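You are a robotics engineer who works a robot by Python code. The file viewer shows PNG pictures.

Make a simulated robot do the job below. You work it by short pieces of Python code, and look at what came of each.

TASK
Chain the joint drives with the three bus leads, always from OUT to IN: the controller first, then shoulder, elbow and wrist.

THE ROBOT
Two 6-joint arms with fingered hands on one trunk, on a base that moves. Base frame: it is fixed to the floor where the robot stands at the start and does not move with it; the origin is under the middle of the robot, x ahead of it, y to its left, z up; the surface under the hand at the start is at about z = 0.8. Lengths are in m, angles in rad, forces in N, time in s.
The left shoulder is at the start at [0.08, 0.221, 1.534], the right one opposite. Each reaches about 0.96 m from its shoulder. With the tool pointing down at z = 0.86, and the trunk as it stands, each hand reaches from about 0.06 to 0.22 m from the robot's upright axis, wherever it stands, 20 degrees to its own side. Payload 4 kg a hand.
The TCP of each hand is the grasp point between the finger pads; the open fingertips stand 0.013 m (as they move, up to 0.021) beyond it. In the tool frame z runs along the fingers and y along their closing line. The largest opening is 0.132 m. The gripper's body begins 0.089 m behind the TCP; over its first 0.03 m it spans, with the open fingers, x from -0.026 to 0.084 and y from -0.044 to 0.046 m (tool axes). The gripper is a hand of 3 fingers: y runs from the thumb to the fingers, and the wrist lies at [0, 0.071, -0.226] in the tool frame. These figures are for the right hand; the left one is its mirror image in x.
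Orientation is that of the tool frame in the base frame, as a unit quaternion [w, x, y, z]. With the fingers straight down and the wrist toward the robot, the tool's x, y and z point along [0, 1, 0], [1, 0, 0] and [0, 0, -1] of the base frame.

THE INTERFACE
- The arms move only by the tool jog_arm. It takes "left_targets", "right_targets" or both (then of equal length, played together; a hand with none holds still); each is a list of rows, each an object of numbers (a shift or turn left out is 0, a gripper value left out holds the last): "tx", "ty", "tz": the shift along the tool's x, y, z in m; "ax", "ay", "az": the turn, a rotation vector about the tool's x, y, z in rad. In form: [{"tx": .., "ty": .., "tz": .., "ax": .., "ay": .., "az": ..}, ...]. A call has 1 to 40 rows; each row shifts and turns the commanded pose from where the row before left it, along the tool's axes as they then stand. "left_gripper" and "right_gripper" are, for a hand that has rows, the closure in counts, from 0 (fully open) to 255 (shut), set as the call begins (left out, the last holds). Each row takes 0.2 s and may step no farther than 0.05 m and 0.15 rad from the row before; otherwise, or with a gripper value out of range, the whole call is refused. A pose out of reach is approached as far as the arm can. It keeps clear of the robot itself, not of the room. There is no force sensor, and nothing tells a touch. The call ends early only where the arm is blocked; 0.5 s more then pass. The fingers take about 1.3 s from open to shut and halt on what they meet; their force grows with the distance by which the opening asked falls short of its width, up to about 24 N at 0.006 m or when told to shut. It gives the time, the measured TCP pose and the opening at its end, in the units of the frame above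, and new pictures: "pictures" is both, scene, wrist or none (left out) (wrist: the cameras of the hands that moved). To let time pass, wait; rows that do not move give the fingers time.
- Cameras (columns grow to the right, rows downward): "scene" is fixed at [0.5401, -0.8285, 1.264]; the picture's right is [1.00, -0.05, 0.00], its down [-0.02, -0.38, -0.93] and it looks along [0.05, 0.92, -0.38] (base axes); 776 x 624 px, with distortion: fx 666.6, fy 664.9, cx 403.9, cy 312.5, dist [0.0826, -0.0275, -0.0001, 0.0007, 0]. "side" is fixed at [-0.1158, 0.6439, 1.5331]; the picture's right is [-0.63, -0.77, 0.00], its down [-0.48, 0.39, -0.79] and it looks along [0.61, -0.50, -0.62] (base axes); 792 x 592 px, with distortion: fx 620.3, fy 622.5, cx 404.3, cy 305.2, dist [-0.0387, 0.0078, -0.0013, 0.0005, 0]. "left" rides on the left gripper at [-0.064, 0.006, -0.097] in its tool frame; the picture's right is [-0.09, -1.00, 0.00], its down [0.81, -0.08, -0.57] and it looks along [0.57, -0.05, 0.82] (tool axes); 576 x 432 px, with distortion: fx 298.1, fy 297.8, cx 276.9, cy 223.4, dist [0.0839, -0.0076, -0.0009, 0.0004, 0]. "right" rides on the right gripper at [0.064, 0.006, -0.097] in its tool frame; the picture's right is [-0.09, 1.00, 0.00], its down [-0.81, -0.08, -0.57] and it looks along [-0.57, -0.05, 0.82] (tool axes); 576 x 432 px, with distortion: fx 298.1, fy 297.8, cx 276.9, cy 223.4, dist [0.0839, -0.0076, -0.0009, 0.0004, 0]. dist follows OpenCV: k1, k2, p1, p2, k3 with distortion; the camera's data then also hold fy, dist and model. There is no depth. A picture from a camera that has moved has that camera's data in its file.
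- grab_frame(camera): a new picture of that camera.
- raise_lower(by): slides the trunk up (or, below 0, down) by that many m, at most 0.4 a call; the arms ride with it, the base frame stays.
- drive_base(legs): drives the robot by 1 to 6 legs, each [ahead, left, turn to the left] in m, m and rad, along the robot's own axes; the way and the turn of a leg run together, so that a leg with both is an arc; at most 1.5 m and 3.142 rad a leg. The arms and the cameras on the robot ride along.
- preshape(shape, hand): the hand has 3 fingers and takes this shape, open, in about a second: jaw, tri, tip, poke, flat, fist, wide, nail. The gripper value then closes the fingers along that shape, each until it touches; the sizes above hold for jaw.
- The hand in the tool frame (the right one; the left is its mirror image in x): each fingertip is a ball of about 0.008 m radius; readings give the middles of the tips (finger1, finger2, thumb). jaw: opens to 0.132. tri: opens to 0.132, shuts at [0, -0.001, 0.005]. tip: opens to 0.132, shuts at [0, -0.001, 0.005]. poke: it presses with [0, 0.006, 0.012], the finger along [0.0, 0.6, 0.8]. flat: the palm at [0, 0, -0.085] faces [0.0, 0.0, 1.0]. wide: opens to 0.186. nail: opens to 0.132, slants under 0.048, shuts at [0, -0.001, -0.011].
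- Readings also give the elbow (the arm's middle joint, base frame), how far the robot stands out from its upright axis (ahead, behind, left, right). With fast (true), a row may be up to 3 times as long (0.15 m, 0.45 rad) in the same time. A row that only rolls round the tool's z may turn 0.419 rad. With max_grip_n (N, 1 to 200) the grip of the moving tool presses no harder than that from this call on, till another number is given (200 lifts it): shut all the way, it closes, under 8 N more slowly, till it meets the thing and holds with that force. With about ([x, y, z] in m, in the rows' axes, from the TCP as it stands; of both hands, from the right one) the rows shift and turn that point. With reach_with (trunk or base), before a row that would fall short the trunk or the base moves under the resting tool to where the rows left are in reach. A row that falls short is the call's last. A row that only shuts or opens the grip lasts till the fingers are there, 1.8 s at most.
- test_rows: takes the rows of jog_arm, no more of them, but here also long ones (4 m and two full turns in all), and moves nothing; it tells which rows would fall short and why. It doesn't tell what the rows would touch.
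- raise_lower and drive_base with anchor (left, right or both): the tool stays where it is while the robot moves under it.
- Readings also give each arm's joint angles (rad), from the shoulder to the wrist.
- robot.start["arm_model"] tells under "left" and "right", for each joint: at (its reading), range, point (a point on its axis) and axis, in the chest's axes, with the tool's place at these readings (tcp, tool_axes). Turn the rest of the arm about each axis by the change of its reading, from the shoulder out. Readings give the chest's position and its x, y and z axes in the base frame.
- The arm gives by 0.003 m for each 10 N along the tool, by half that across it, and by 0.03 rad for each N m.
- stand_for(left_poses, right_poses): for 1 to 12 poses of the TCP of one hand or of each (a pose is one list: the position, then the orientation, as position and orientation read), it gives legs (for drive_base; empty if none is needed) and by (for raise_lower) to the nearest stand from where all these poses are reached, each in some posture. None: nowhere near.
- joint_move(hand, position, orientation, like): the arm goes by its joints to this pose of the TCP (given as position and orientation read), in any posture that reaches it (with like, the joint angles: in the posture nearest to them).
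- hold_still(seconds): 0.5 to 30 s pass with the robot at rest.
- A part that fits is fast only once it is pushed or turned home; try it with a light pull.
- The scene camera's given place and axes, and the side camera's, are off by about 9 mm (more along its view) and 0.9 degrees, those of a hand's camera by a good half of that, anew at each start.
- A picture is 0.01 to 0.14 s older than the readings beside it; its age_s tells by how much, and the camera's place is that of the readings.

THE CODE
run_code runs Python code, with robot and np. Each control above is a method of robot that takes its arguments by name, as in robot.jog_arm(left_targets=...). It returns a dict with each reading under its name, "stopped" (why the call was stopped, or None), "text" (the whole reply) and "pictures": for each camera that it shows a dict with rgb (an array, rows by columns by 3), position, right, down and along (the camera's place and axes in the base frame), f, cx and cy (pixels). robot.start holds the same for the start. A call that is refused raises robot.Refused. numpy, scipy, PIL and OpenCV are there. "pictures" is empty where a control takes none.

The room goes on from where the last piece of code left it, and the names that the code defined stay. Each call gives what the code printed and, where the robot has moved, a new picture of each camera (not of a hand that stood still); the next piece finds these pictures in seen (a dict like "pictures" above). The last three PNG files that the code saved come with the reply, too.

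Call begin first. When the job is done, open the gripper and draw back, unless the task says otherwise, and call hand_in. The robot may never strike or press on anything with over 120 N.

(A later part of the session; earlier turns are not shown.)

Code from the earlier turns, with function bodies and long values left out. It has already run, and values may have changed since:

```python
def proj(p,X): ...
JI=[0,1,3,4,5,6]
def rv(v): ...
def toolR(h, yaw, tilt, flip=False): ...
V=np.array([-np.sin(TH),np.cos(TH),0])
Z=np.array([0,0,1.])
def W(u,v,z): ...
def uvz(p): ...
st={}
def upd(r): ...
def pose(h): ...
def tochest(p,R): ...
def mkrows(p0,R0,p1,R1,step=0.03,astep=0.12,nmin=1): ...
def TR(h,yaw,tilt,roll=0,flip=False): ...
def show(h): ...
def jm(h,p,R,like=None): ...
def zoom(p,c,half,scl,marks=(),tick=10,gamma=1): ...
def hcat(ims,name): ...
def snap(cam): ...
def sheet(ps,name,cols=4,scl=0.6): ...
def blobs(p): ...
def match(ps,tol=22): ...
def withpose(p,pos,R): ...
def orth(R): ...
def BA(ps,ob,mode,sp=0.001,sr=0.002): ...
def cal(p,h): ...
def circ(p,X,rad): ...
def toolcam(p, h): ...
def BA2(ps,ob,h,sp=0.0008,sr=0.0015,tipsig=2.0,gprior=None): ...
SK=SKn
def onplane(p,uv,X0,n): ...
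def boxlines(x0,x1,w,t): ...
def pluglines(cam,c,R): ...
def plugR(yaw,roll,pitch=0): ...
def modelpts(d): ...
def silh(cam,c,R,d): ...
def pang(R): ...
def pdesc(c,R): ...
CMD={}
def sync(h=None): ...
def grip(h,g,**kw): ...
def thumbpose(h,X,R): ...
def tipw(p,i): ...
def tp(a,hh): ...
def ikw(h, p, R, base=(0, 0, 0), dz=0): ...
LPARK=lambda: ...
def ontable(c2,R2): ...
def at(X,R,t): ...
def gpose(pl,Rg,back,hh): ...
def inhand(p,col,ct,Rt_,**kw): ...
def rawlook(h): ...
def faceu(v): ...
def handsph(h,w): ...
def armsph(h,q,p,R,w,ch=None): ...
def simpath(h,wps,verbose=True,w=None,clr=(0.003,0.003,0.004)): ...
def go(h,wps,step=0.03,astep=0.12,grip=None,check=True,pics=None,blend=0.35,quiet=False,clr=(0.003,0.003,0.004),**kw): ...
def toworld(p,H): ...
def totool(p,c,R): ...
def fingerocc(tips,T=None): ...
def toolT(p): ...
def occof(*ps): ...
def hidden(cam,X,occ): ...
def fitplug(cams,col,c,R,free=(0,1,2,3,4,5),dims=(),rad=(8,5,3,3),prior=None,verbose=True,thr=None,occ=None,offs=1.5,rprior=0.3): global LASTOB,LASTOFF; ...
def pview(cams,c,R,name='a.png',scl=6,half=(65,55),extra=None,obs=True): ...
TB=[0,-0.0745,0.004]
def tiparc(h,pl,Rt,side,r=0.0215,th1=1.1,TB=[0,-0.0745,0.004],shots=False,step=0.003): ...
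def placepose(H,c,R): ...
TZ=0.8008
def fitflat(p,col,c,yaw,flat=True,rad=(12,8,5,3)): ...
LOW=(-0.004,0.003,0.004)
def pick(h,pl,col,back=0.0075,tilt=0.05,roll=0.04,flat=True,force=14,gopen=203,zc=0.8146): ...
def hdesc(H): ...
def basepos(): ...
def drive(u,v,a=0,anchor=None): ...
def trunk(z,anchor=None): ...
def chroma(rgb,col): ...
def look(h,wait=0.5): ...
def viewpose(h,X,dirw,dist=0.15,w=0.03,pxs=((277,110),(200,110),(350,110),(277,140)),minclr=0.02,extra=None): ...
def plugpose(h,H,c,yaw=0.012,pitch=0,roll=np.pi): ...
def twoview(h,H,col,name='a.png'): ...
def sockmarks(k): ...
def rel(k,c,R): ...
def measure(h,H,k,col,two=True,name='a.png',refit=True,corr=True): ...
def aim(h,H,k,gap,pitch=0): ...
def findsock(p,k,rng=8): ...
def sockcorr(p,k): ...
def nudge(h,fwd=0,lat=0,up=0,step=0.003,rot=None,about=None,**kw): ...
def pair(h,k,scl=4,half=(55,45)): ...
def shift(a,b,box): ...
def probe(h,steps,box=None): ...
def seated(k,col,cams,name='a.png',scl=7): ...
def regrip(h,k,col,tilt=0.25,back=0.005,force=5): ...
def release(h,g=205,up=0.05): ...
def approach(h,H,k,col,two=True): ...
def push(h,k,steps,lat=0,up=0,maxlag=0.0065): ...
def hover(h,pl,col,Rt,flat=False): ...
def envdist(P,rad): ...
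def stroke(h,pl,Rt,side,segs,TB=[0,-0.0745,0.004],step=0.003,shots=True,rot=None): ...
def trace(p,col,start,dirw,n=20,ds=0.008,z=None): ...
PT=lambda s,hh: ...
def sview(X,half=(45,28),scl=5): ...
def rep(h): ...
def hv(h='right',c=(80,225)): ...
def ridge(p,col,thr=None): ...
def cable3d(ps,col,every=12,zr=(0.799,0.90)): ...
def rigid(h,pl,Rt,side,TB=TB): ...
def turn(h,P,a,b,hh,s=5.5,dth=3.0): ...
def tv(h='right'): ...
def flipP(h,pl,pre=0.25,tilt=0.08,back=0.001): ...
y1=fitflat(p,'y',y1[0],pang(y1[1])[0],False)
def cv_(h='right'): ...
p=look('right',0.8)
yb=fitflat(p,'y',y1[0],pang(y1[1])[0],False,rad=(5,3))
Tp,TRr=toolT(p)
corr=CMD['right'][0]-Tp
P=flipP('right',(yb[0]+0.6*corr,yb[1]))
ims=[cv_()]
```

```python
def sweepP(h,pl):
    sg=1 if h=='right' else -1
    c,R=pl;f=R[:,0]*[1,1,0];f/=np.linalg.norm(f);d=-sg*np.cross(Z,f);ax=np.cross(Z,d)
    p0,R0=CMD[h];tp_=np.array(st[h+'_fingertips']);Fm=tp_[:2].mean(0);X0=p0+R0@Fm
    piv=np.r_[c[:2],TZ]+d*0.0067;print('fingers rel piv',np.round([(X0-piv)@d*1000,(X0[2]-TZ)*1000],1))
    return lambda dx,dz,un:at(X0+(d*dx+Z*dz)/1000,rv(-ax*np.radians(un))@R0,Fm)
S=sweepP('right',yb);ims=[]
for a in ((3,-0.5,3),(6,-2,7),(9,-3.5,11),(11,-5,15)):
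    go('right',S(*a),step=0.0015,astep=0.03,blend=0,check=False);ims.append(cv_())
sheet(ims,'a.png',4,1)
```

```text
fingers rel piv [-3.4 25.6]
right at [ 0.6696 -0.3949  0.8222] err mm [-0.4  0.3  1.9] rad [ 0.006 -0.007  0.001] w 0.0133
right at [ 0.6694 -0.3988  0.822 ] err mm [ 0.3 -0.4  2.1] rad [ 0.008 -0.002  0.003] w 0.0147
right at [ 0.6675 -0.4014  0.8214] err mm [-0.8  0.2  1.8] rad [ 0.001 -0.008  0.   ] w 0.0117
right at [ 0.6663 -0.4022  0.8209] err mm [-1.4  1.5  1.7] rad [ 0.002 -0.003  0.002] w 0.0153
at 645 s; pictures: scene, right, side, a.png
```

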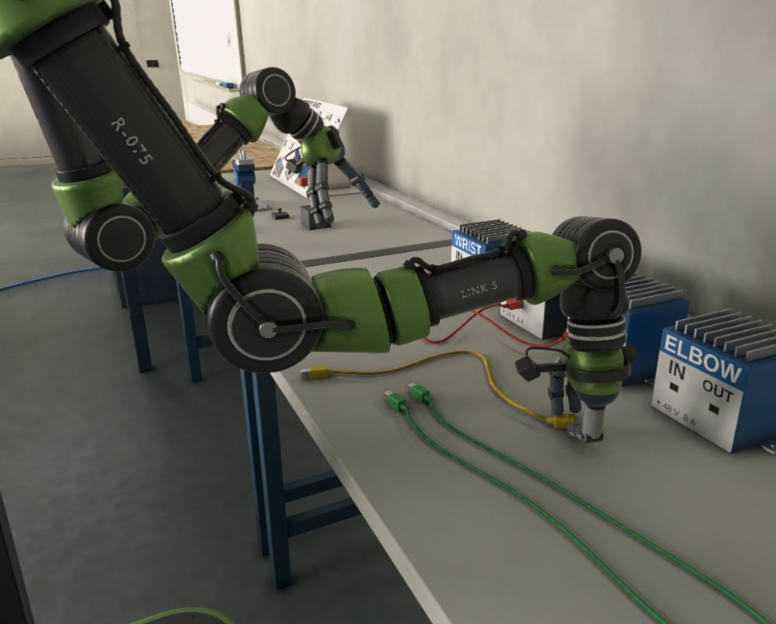

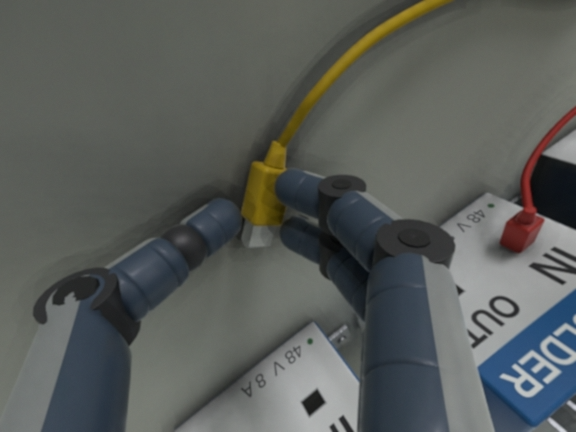

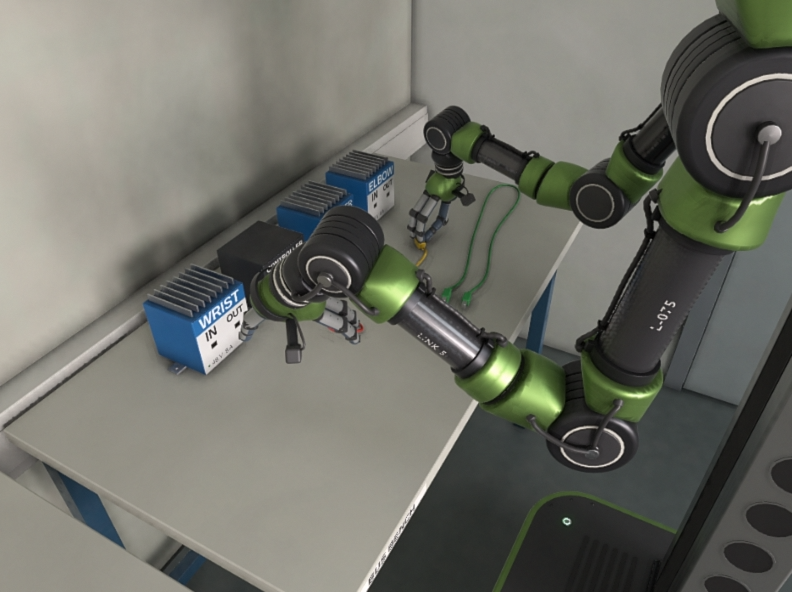

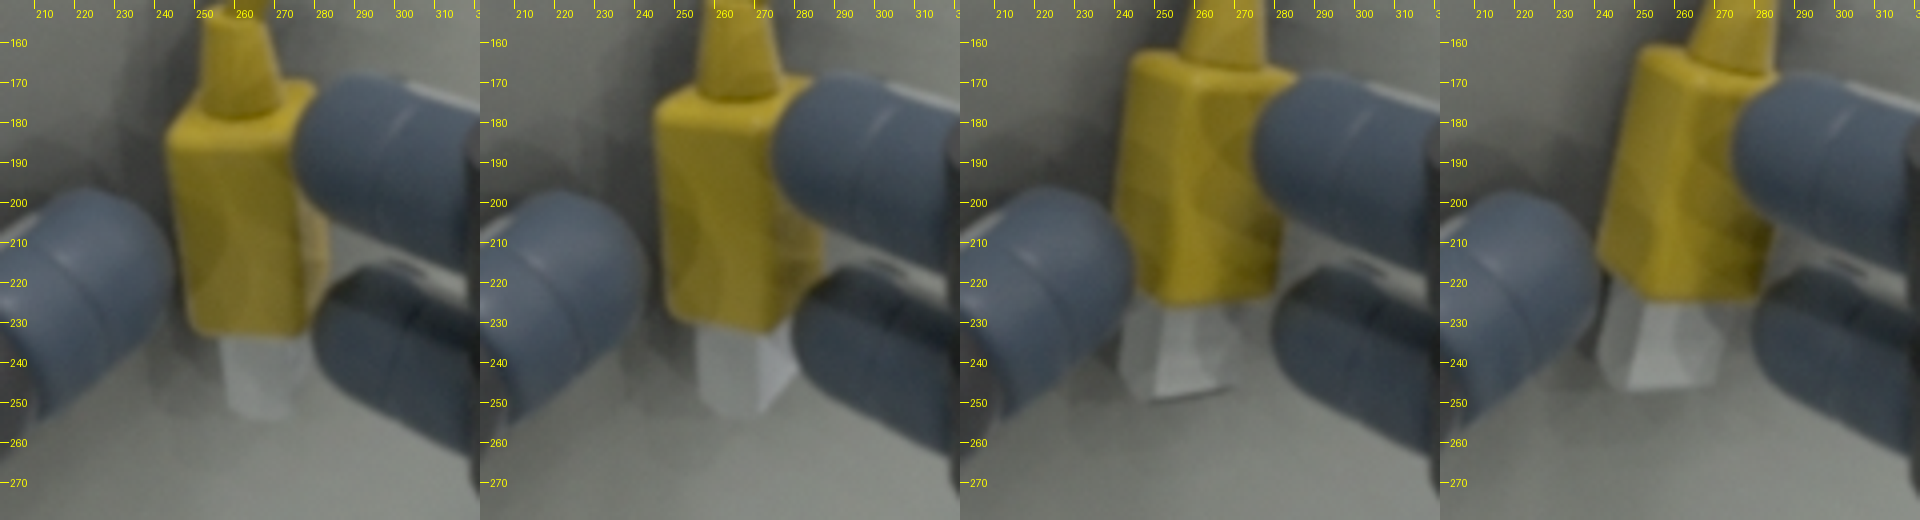

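```python
ims=[]
for a in ((12,-3,16),(13,0,17),(13,6,18)):
    go('right',S(*a),step=0.001,astep=0.03,blend=0,check=False,quiet=True);ims.append(cv_())
go('right',[S(13,25,20),(W(0.668,-0.388,0.84),TR('right',-0.25,0.05,0.04))],step=0.008,quiet=True,clr=LOW);grip('right',195);p=look('right')
a=fitflat(p,'y',y1[0]-V*0.012,-0.4,False);b=fitflat(p,'y',y1[0]-V*0.012,-0.4,True)
hcat(ims+[zoom(p,proj(p,b[0])[0],(40,43),6,marks=pluglines(p,*b),gamma=0.75)],'a.png')
```

```text
grip 195 w 0.0284 [[0.0119, 0.0239, 0.0049], [-0.0121, 0.0245, 0.0062], [-0.0005, -0.0232, 0.0046]]
fit n [75] med 0.7 c [ 0.6669 -0.392   0.8085] yaw,roll,pitch [-0.685  1.571  0.   ] {} sig [0.0001 0.0001 0.007 ] off [0. 0.]
fit n [76] med 0.35 c [ 0.6684 -0.3923  0.8075] yaw,roll,pitch [-0.662  3.142  0.   ] {} sig [0.0001 0.0001 0.0054] off [0. 0.]
at 653 s; pictures: scene, right, side, a.png
```

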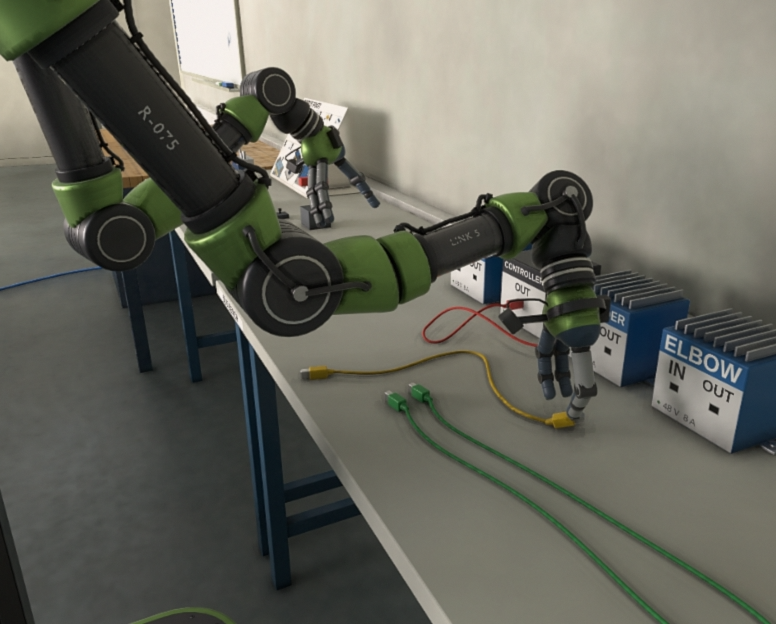

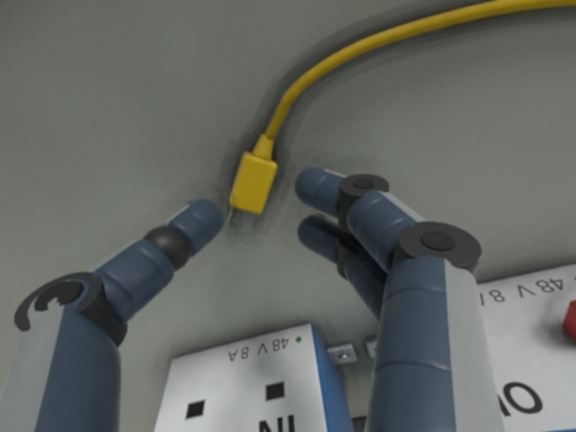

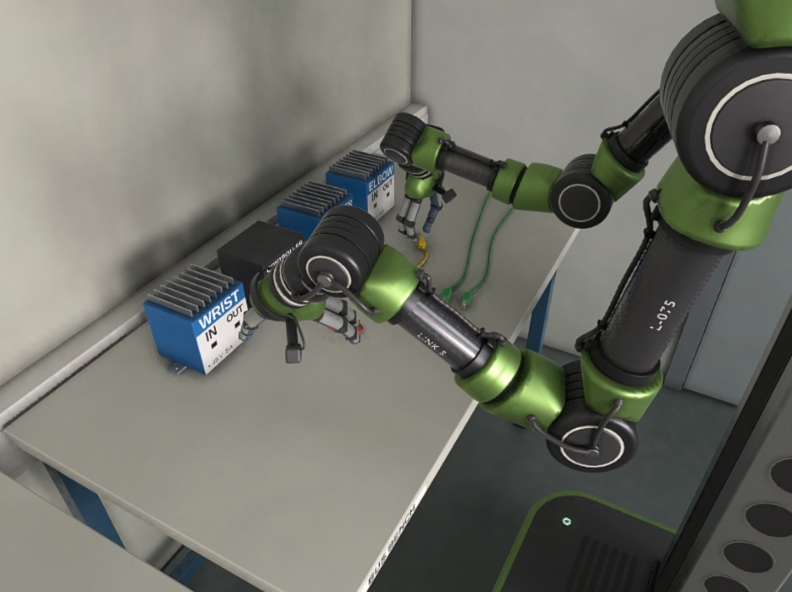

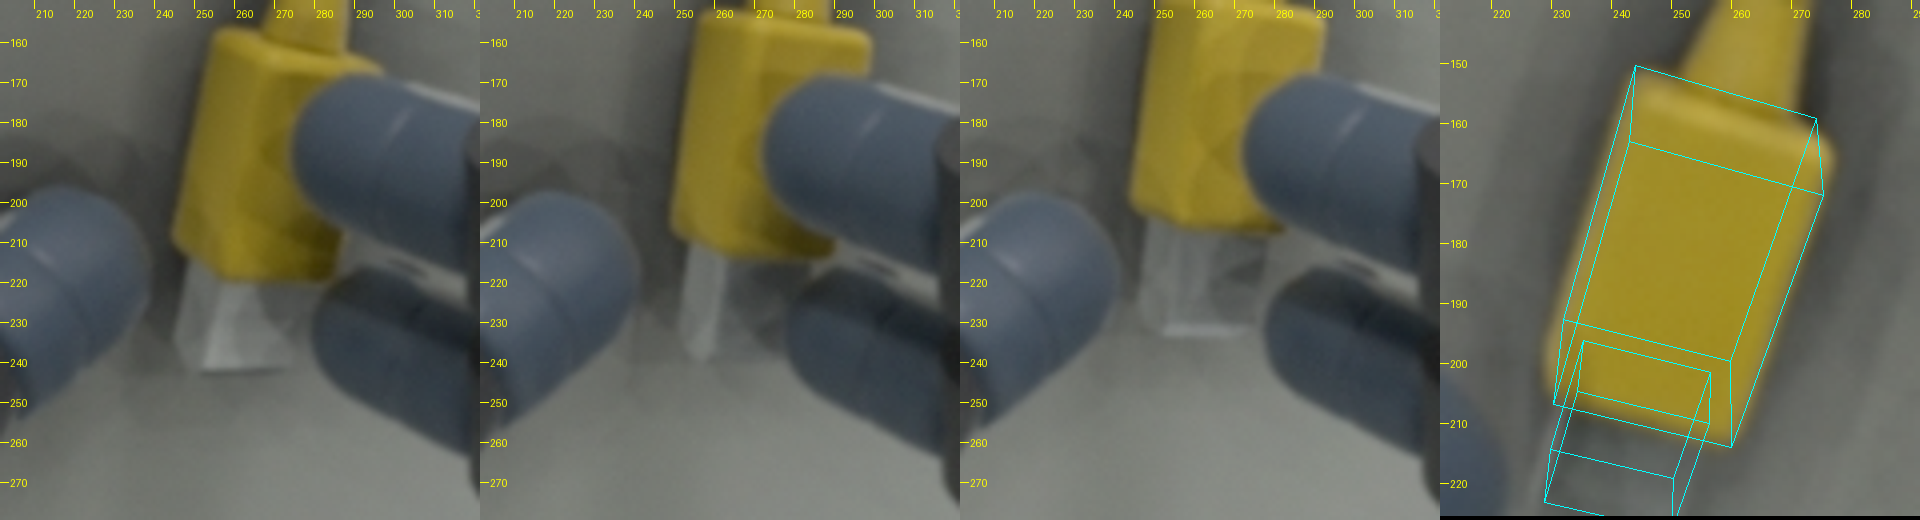

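```python
go('right',(W(0.664,-0.388,0.855),TR('right',-0.3,0.1,0.04)),quiet=True)
wps=[(W(0.58,0.0,0.97),TR('left',-1.2,0.5)),(W(0.63,-0.26,0.885),TR('left',-1.5,0.55))]
print(simpath('left',wps));go('left',wps,quiet=True)
pL=look('left');pR=look('right',0)
c,R=fitplug([pL,pR],'y',b[0]+Z*0.004,plugR(-0.6,np.pi,0.35),occ=occof(pL,pR),rad=(10,8,5,3,3));pview([pL,pR],c,R,'a.png',half=(55,55),scl=7)
```

```text
q [-0.03  0.03  2.19  0.09 -1.39 -2.53] margin 0.36 err 0.0002 clear table/box/arm mm [150. 143. 255.] [4, 0, 8]
  q [-0.51  0.29  1.57 -0.02 -1.   -2.35] margin 0.36 err 0.0002 clear table/box/arm mm [64. 87. 67.] [4, 0, 0]
True
fit n [36, 72] med 0.17 c [ 0.6663 -0.3909  0.8101] yaw,roll,pitch [-0.703 -3.076  0.334] {} sig [0.0006 0.0005 0.0009 0.0139 0.016  0.0066] off [-0.4  0.9  0.1 -0.2]
at 658 s; pictures: scene, right, left, side, a.png
```

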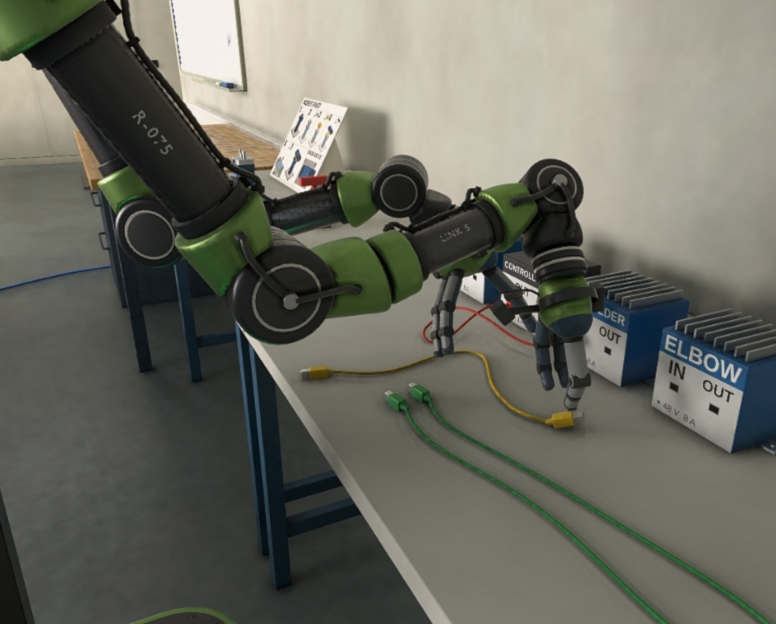

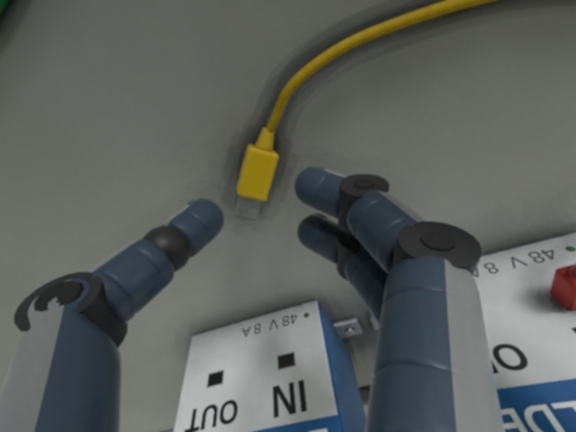

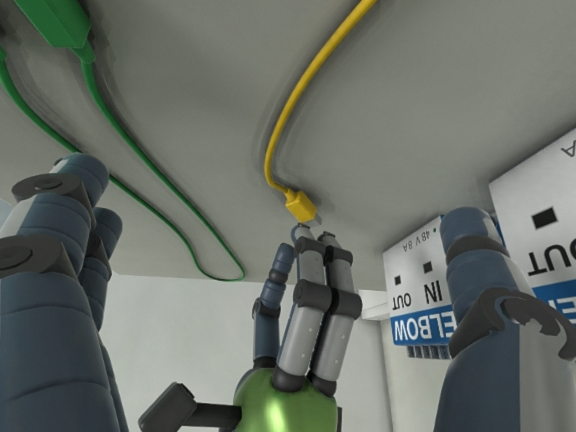

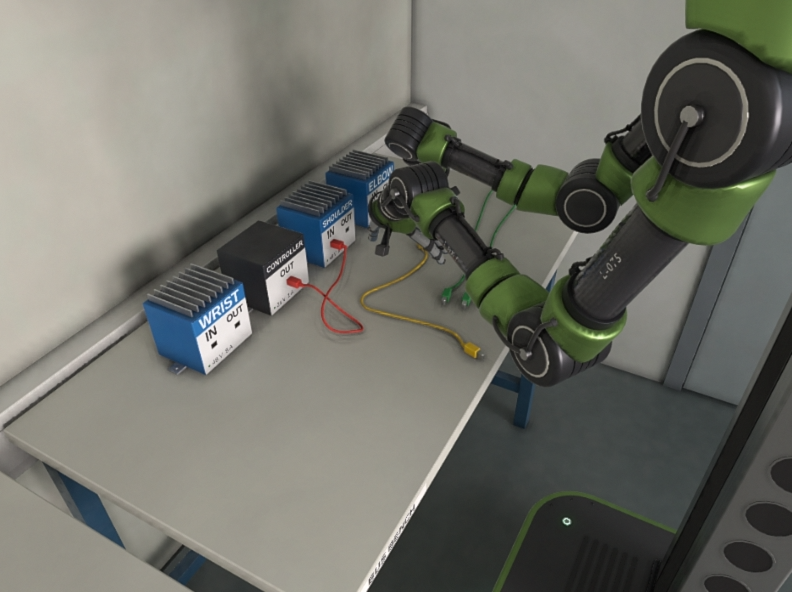

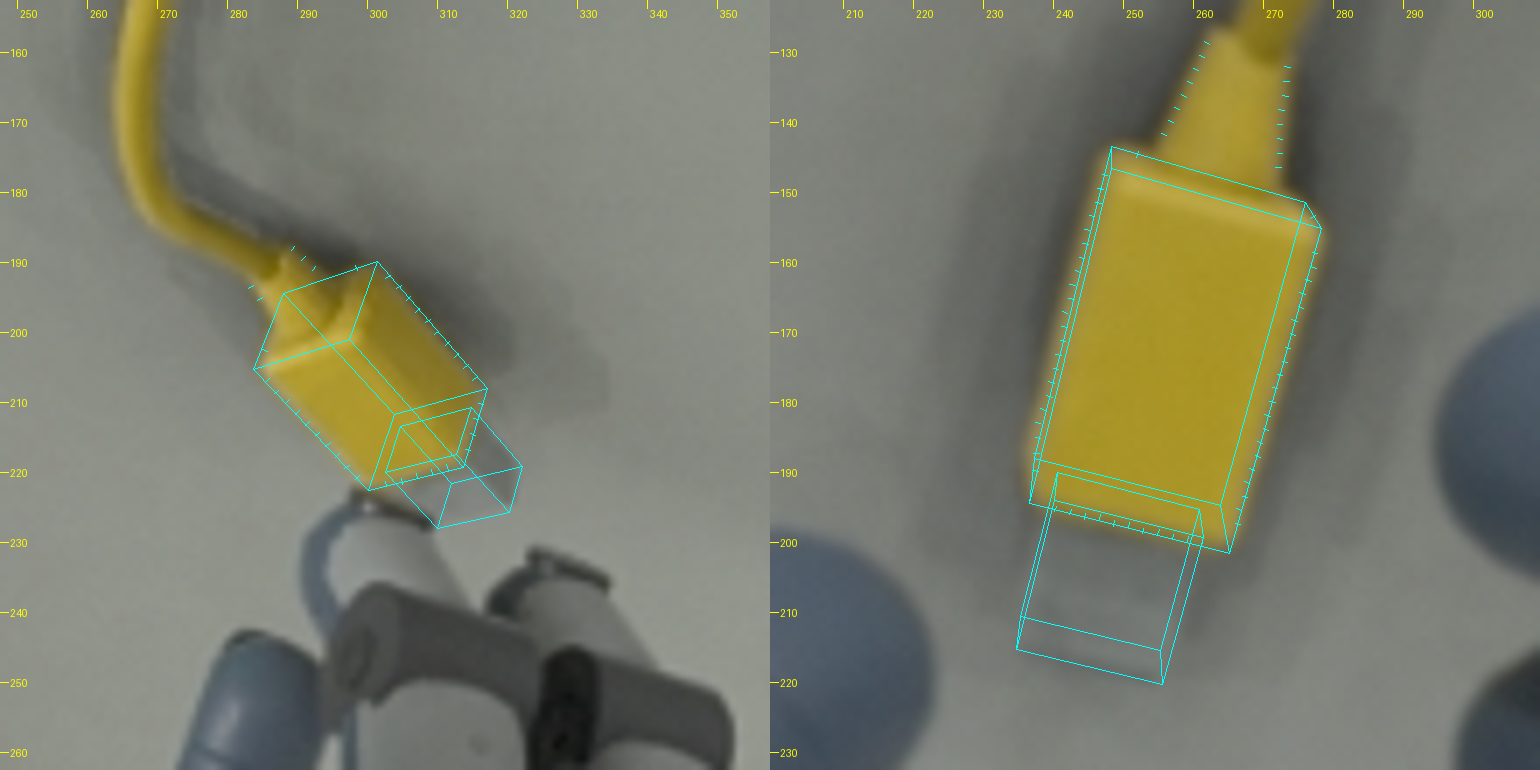

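```python
y1=(c,R)
go('left',(W(0.58,-0.05,0.97),TR('left',-1.2,0.5)),quiet=True)
for bv in (-0.13,-0.08,-0.03):
    print(bv,[[np.round(q[JI],2) for q in ikw('right',np.r_[c[:2],z],TR('right',-0.7,0.05,0.04),base=(0.055,bv,0),dz=1.365-1.533)][:1] for z in (0.815,0.85)])
Rtr=TR('right',0.1,0.25,0.16)
Xq=c+R[:,0]*0.004;Xq[2]=TZ
go('right',[(W(0.664,-0.38,0.875),TR('right',-0.1,0.2,0.1)),at(Xq+Z*0.05,Rtr,TB),at(Xq+Z*0.036,Rtr,TB)],grip=0,quiet=True)
p=look('right');c2,R2=fitplug([p],'y',c,R,free=(0,1,5),occ=occof(p));Xq=c2+R2[:,0]*0.004;Xq[2]=TZ;ims=[tv()]
go('right',at(Xq+Z*0.020,Rtr,TB),step=0.002,blend=0,clr=LOW);upd(robot.hold_still(seconds=1.0));ims.append(tv())
go('right',at(Xq+Z*0.038,Rtr,TB),step=0.002,clr=LOW);ims.append(tv());p=look('right')
y1=fitflat(p,'y',c2,-0.7,True)
hcat(ims+[zoom(p,proj(p,y1[0])[0],(40,40),6,marks=pluglines(p,*y1),gamma=0.75)],'a.png')
```

```text
-0.13 [[], []]
-0.08 [[array([ 0.06,  0.52,  1.11, -0.59, -1.96, -1.05])], []]
-0.03 [[array([ 0.15,  0.54,  1.08, -0.61, -1.9 , -1.12])], [array([ 0.15,  0.54,  1.19, -0.63, -1.99, -1.19])]]
fit n [82] med 0.24 c [ 0.6663 -0.3918  0.8101] yaw,roll,pitch [-0.704 -3.076  0.334] {} sig [0.0001 0.     0.0041] off [0. 0.]
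right at [ 0.6623 -0.3228  0.8363] err mm [ 1.4 -1.  -0.2] rad [-0.005  0.001  0.003] w 0.132
right at [ 0.6591 -0.3224  0.8548] err mm [-1.8 -0.6  0.3] rad [-0.003  0.     0.002] w 0.1312
fit n [71] med 0.42 c [ 0.6697 -0.393   0.8075] yaw,roll,pitch [-0.702  3.142  0.   ] {} sig [0.0001 0.0001 0.0061] off [0. 0.]
at 668 s; pictures: scene, right, left, side, a.png
```

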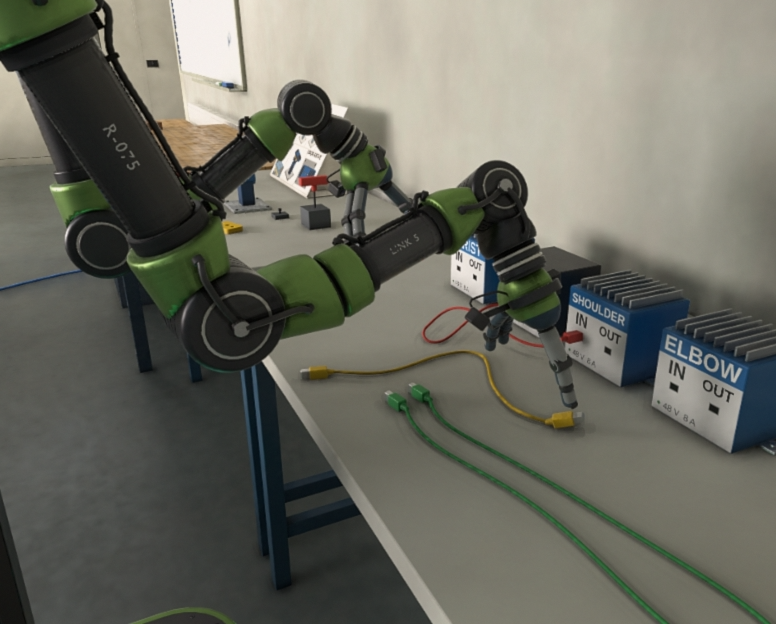

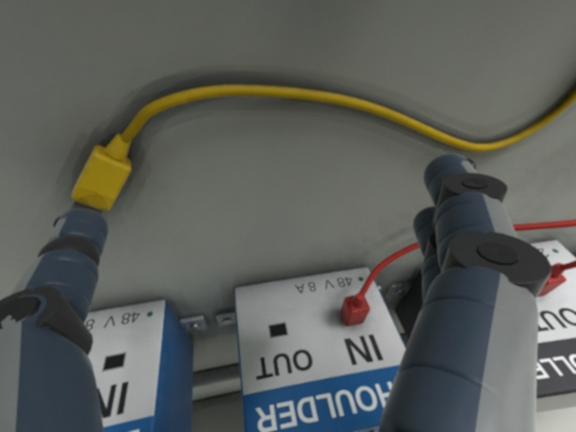

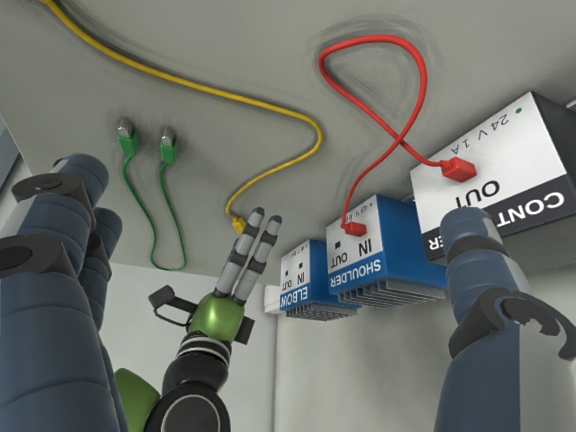

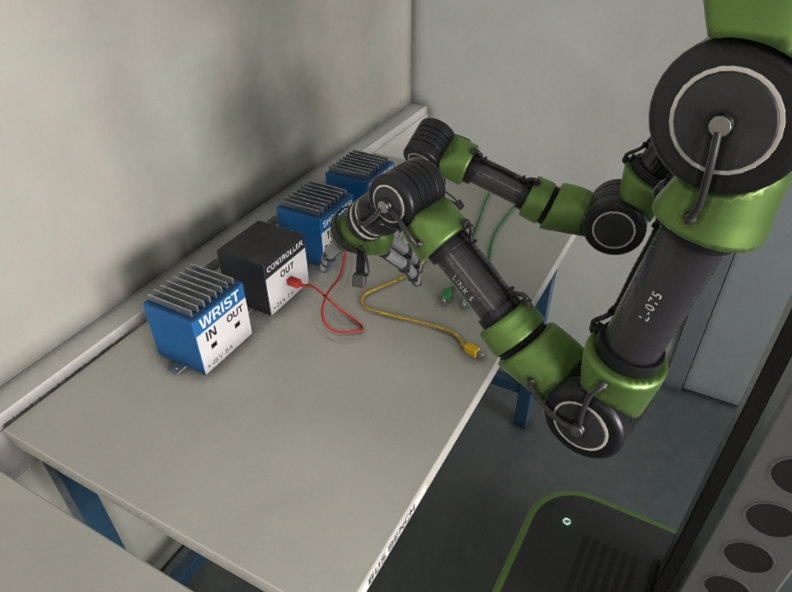

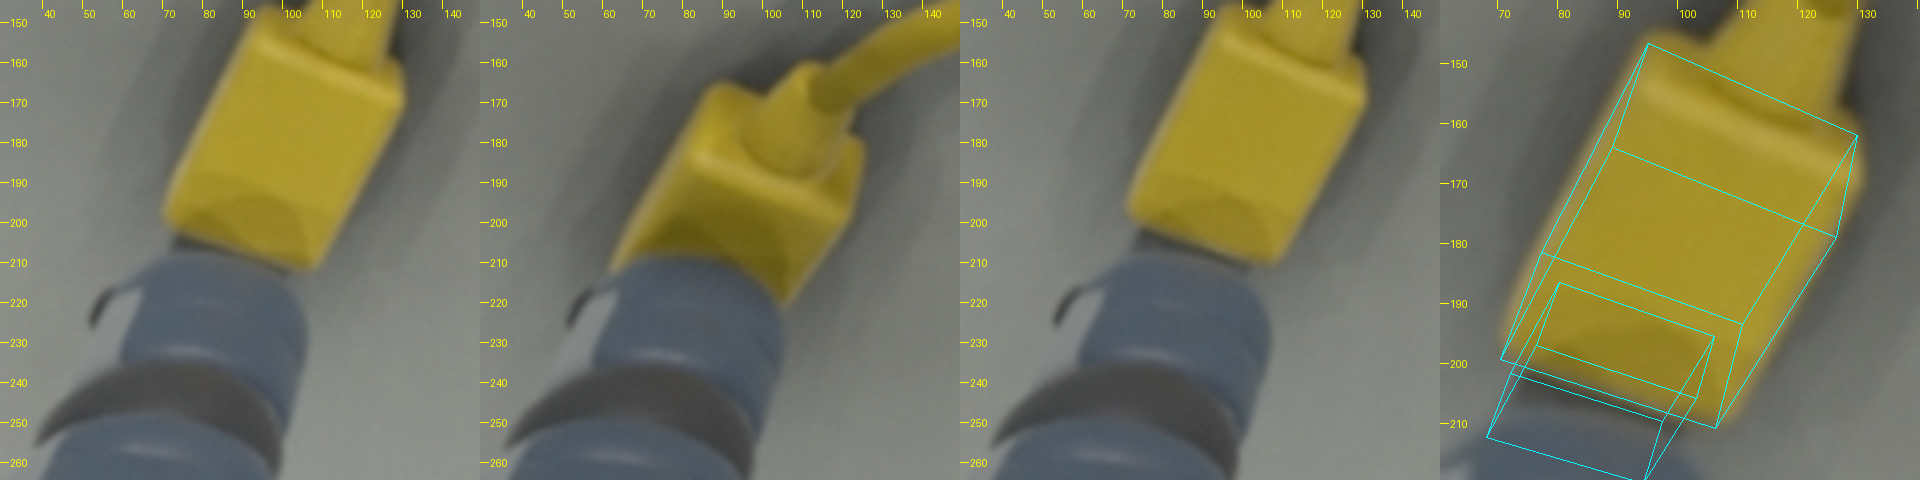

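```python
go('right',(W(0.665,-0.42,0.885),TR('right',-0.2,0.35,0.1)),quiet=True)
drive(0.06,-0.08)
y1=(c2,R2)
def gp2(h,pl,z,tilt,roll,back=0.0075,yaw=None):
    sg=1 if h=='right' else -1
    R=TR(h,pang(pl[1])[0] if yaw is None else yaw,tilt,sg*roll);X=pl[0]-pl[1][:,0]*back
    return at(np.r_[X[:2],TZ+z],R,[0,-0.0005,0.0045])
go('right',gp2('right',y1,0.035,0.33,0.08),grip=200);p=look('right',0.8)
y1=fitplug([p],'y',*y1,free=(0,1,5),occ=occof(p),rad=(10,6,3));pview([p],*y1)
Tp,TRr=toolT(p);corr=CMD['right'][0]-Tp;print(uvz(corr))
```

```text
base [ 0.0601 -0.0844 -0.006 ] chest z 1.3654
right at [ 0.6587 -0.3852  0.8402] err mm [-1.2  1.   0.1] rad [-0.007  0.003 -0.   ] w 0.0404
fit n [75] med 0.31 c [ 0.6657 -0.391   0.8101] yaw,roll,pitch [-0.719 -3.076  0.334] {} sig [0.0001 0.0001 0.005 ] off [0. 0.]
[ 0.001  -0.0013  0.0001]
at 673 s; pictures: scene, right, left, side, a.png
```

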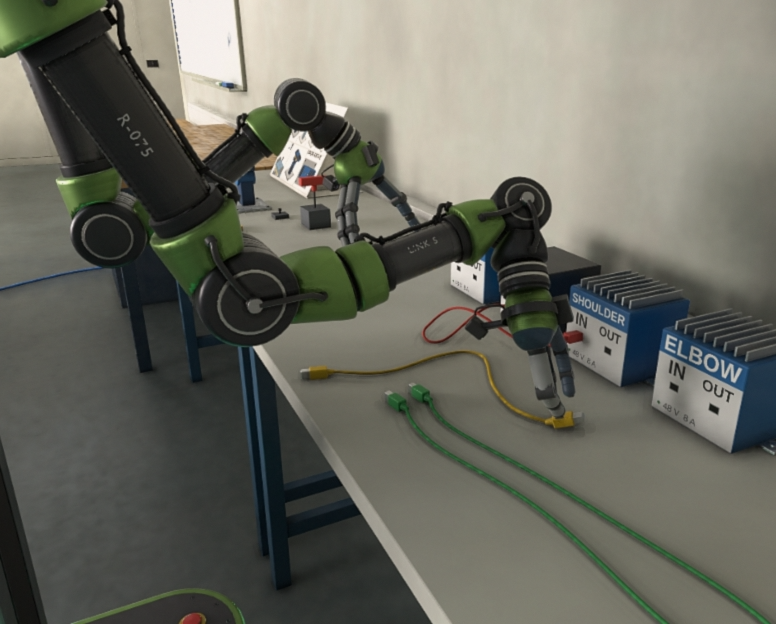

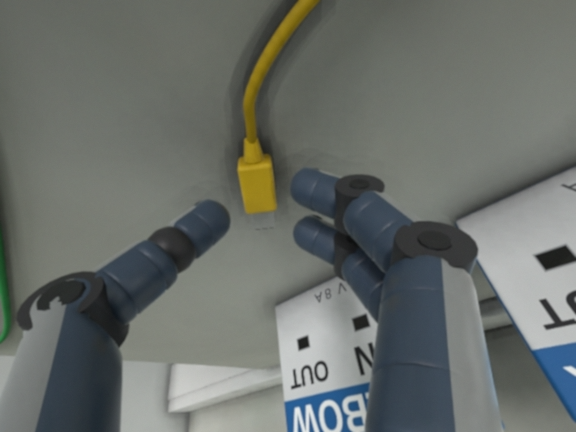

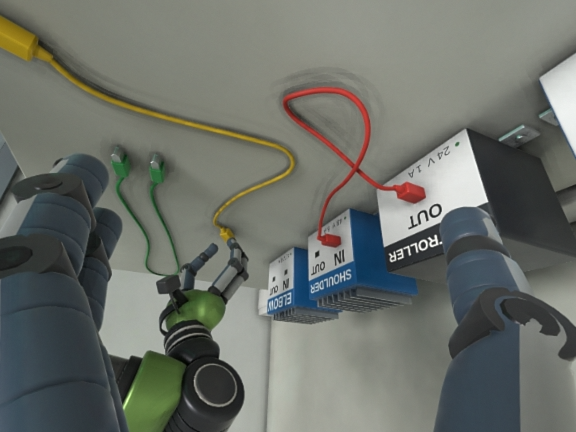

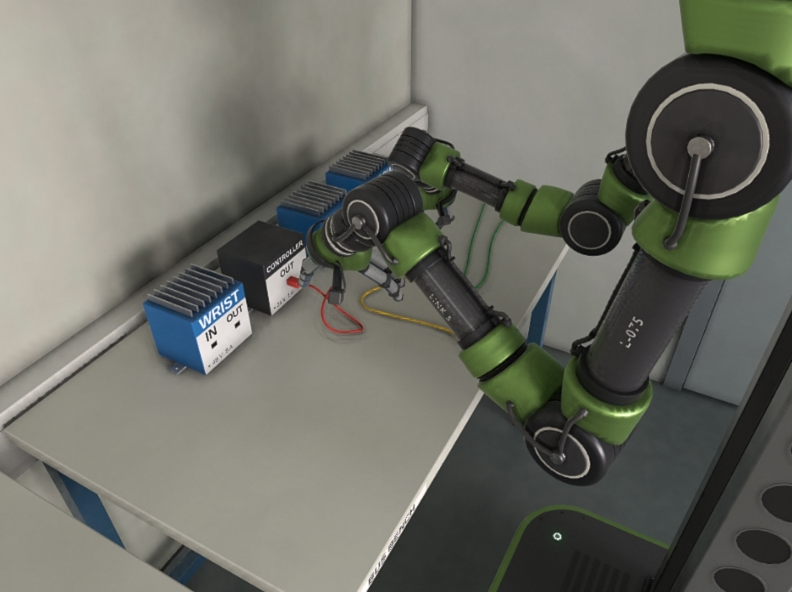

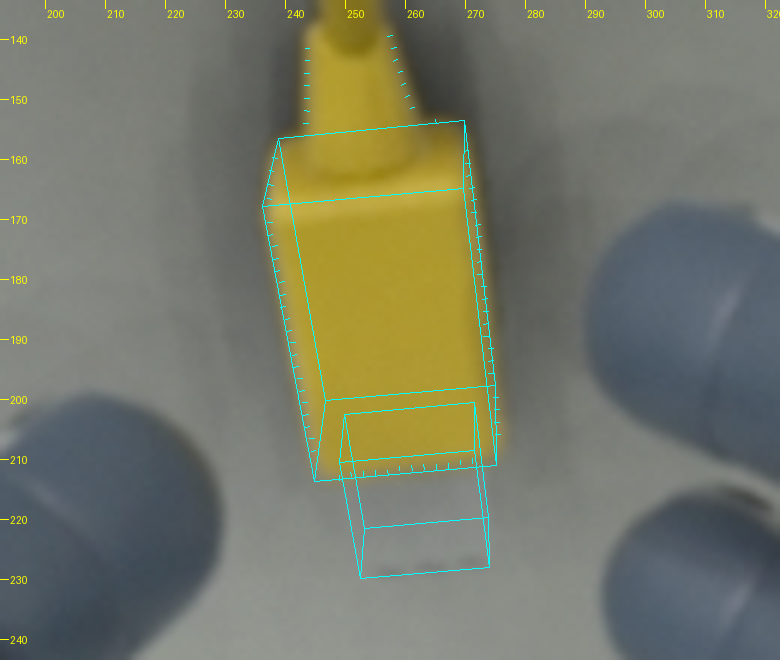

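```python
yy=(y1[0]+0.6*corr*[1,1,0],y1[1])
go('right',gp2('right',yy,0.019,0.30,0.08,0.009),step=0.005,blend=0,clr=LOW,quiet=True,grip=205)
go('right',gp2('right',yy,0.0128,0.30,0.08,0.009),step=0.003,blend=0,clr=LOW);ims=[cv_()]
grip('right',255,max_grip_n=3);upd(robot.hold_still(seconds=0.6));ims.append(cv_())
go('right',gp2('right',yy,0.017,0.2,0.06,0.009,yaw=-0.3),step=0.003,astep=0.08,blend=0,clr=LOW)
go('right',[gp2('right',yy,0.013,0.06,0.04,0.009,yaw=-0.25),gp2('right',yy,0.0094,0.05,0.04,0.009,yaw=-0.25)],step=0.002,astep=0.05,blend=0,clr=LOW);ims.append(cv_())
grip('right',255,max_grip_n=14);upd(robot.hold_still(seconds=0.6));ims.append(cv_())
go('right',(CMD['right'][0]+Z*0.035,CMD['right'][1]),step=0.007,clr=LOW);p=look('right');print(st['right_fingertips'])
tc=toolcam(p,'right');H0=(np.array([-0.0075,0,0.0075]),np.array([[-1,0,0],[0,-1,0],[0,0,1.]]))
HR=fitplug([tc],'y',*H0,occ=fingerocc(p['tips']),verbose=False);hdesc(HR)
ims.append(zoom(p,(262,215),(60,65),4,marks=pluglines(tc,*HR),gamma=0.75));sheet(ims,'a.png',3,1)
```

```text
right at [ 0.6593 -0.3855  0.8187] err mm [ 0.2 -0.4  0.8] rad [ 0.003 -0.    -0.004] w 0.0271
grip 255 w 0.0089 [[0.0114, 0.0119, 0.0054], [-0.0129, 0.0148, 0.0066], [-0.0002, -0.0153, 0.0037]]
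right at [ 0.6587 -0.3844  0.8233] err mm [-0.5  1.3  1.1] rad [ 0.003 -0.     0.001] w 0.009
right at [ 0.6598 -0.3869  0.8167] err mm [-0.  -1.1  2. ] rad [ 0.002 -0.002 -0.001] w 0.0093
grip 255 w 0.0101 [[0.0123, 0.0103, 0.0054], [-0.0122, 0.0127, 0.0059], [0.0001, -0.0137, 0.0041]]
right at [ 0.6604 -0.3849  0.8492] err mm [ 0.6  0.9 -0.5] rad [ 0.003  0.    -0.001] w 0.009
[[0.0123, 0.0103, 0.0054], [-0.0117, 0.0127, 0.0056], [0.0006, -0.0128, 0.0033]]
in hand c [-8.9 -1.2  9.3] axis [-0.984 -0.141 -0.107] wide [ 0.152 -0.983 -0.101]
at 684 s; pictures: scene, right, side, a.png
```

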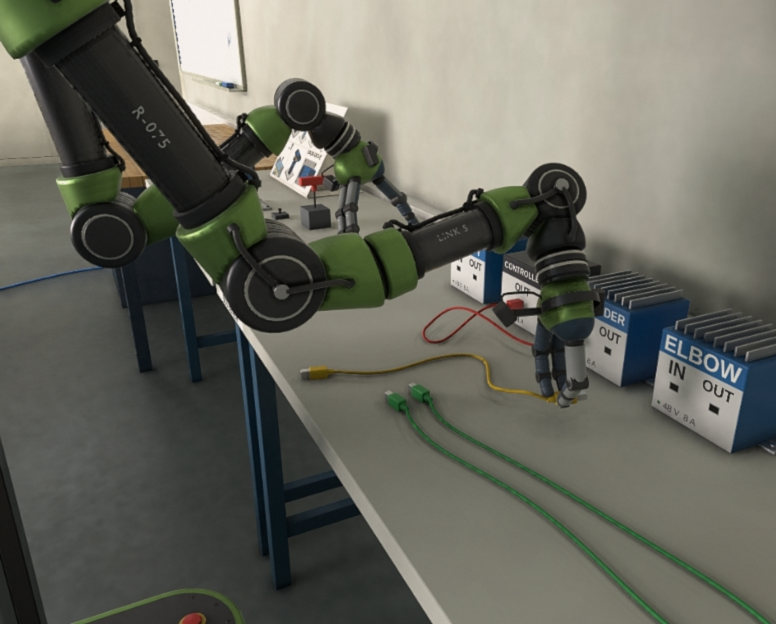

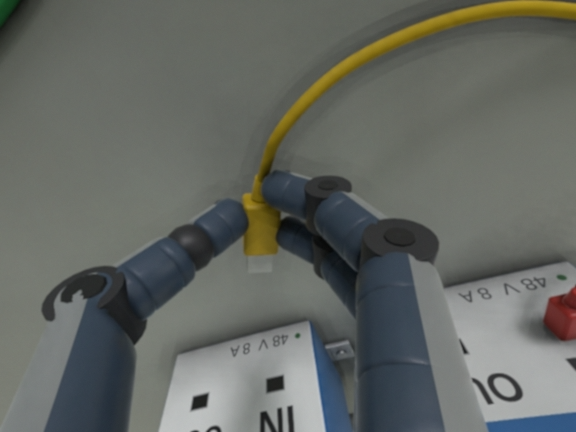

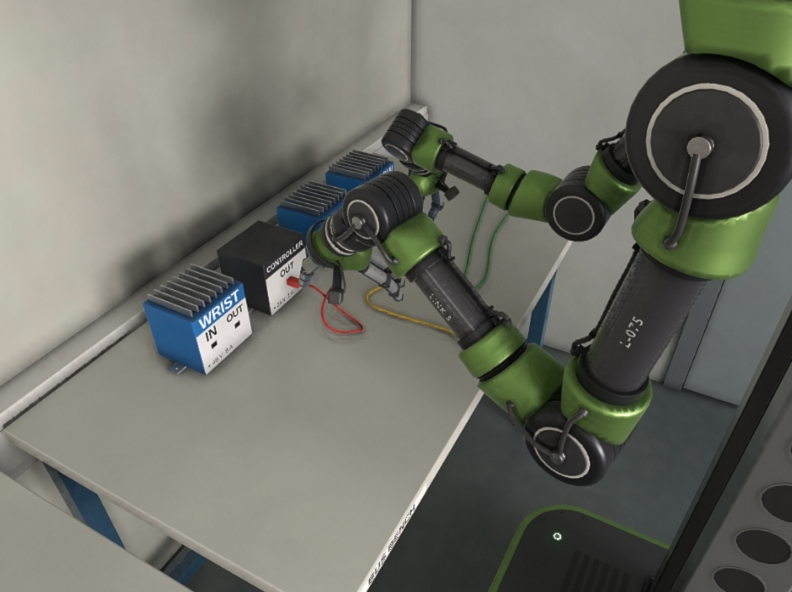

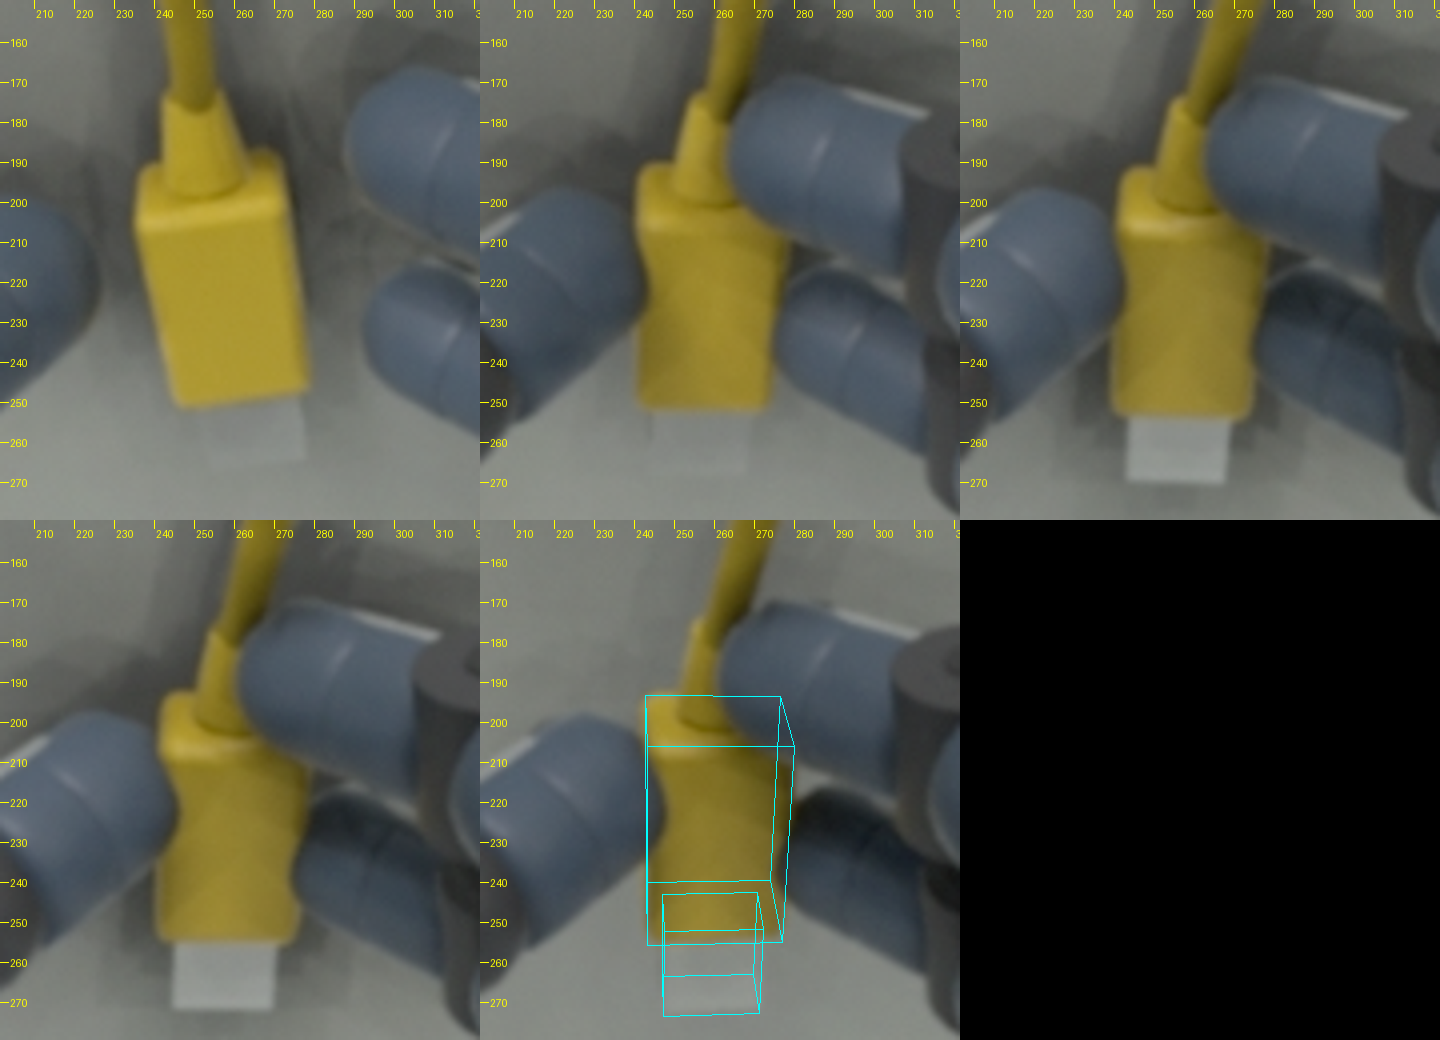

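```python
k='sOUT';v=uvz(SK[k])[1]
go('right',(W(0.68,-0.345,0.856),TR('right',0.1,0.1,0.04)),step=0.015,quiet=True)
trunk(1.335,anchor='both')
go('right',(W(0.70,v,0.859),TR('right',0.15,0.05,0.04)),step=0.015)
wps=[(W(0.64,v+0.17,0.93),TR('left',-1.4,0.55)),(W(0.68,v+0.10,0.878),TR('left',-1.5,0.55))]
print(simpath('left',wps));go('left',wps)
HR,pL,pR=twoview('right',HR,'y')
```

```text
chest z 1.3357
right at [ 0.7002 -0.3082  0.8568] err mm [ 0.2  1.1 -2.2] rad [-0.003  0.006  0.002] w 0.009
  q [-0.39  0.25  1.85 -0.   -1.24 -2.38] margin 0.37 err 0.0003 clear table/box/arm mm [109.  77.  97.] [4, 0, 10]
  q [-0.46  0.39  1.48  0.02 -1.01 -2.41] margin 0.37 err 0.0003 clear table/box/arm mm [57. 39. 52.] [4, 0, 16]
True
left at [ 0.681  -0.2107  0.8757] err mm [ 1.  -1.3 -2.3] rad [-0.001  0.002 -0.001] w 0.1316
fit n [13, 43] med 0.23 c [ 0.7104 -0.3091  0.848 ] yaw,roll,pitch [0.006 3.074 0.112] {} sig [0.0006 0.0004 0.0006 0.0199 0.0264 0.0059] off [-0.5 -0.3 -0.1  0.3]
in hand c [-8.7 -1.1  9.1] axis [-0.987 -0.143 -0.075] wide [ 0.151 -0.982 -0.112]
at 691 s; pictures: scene, right, left, side, a.png
```

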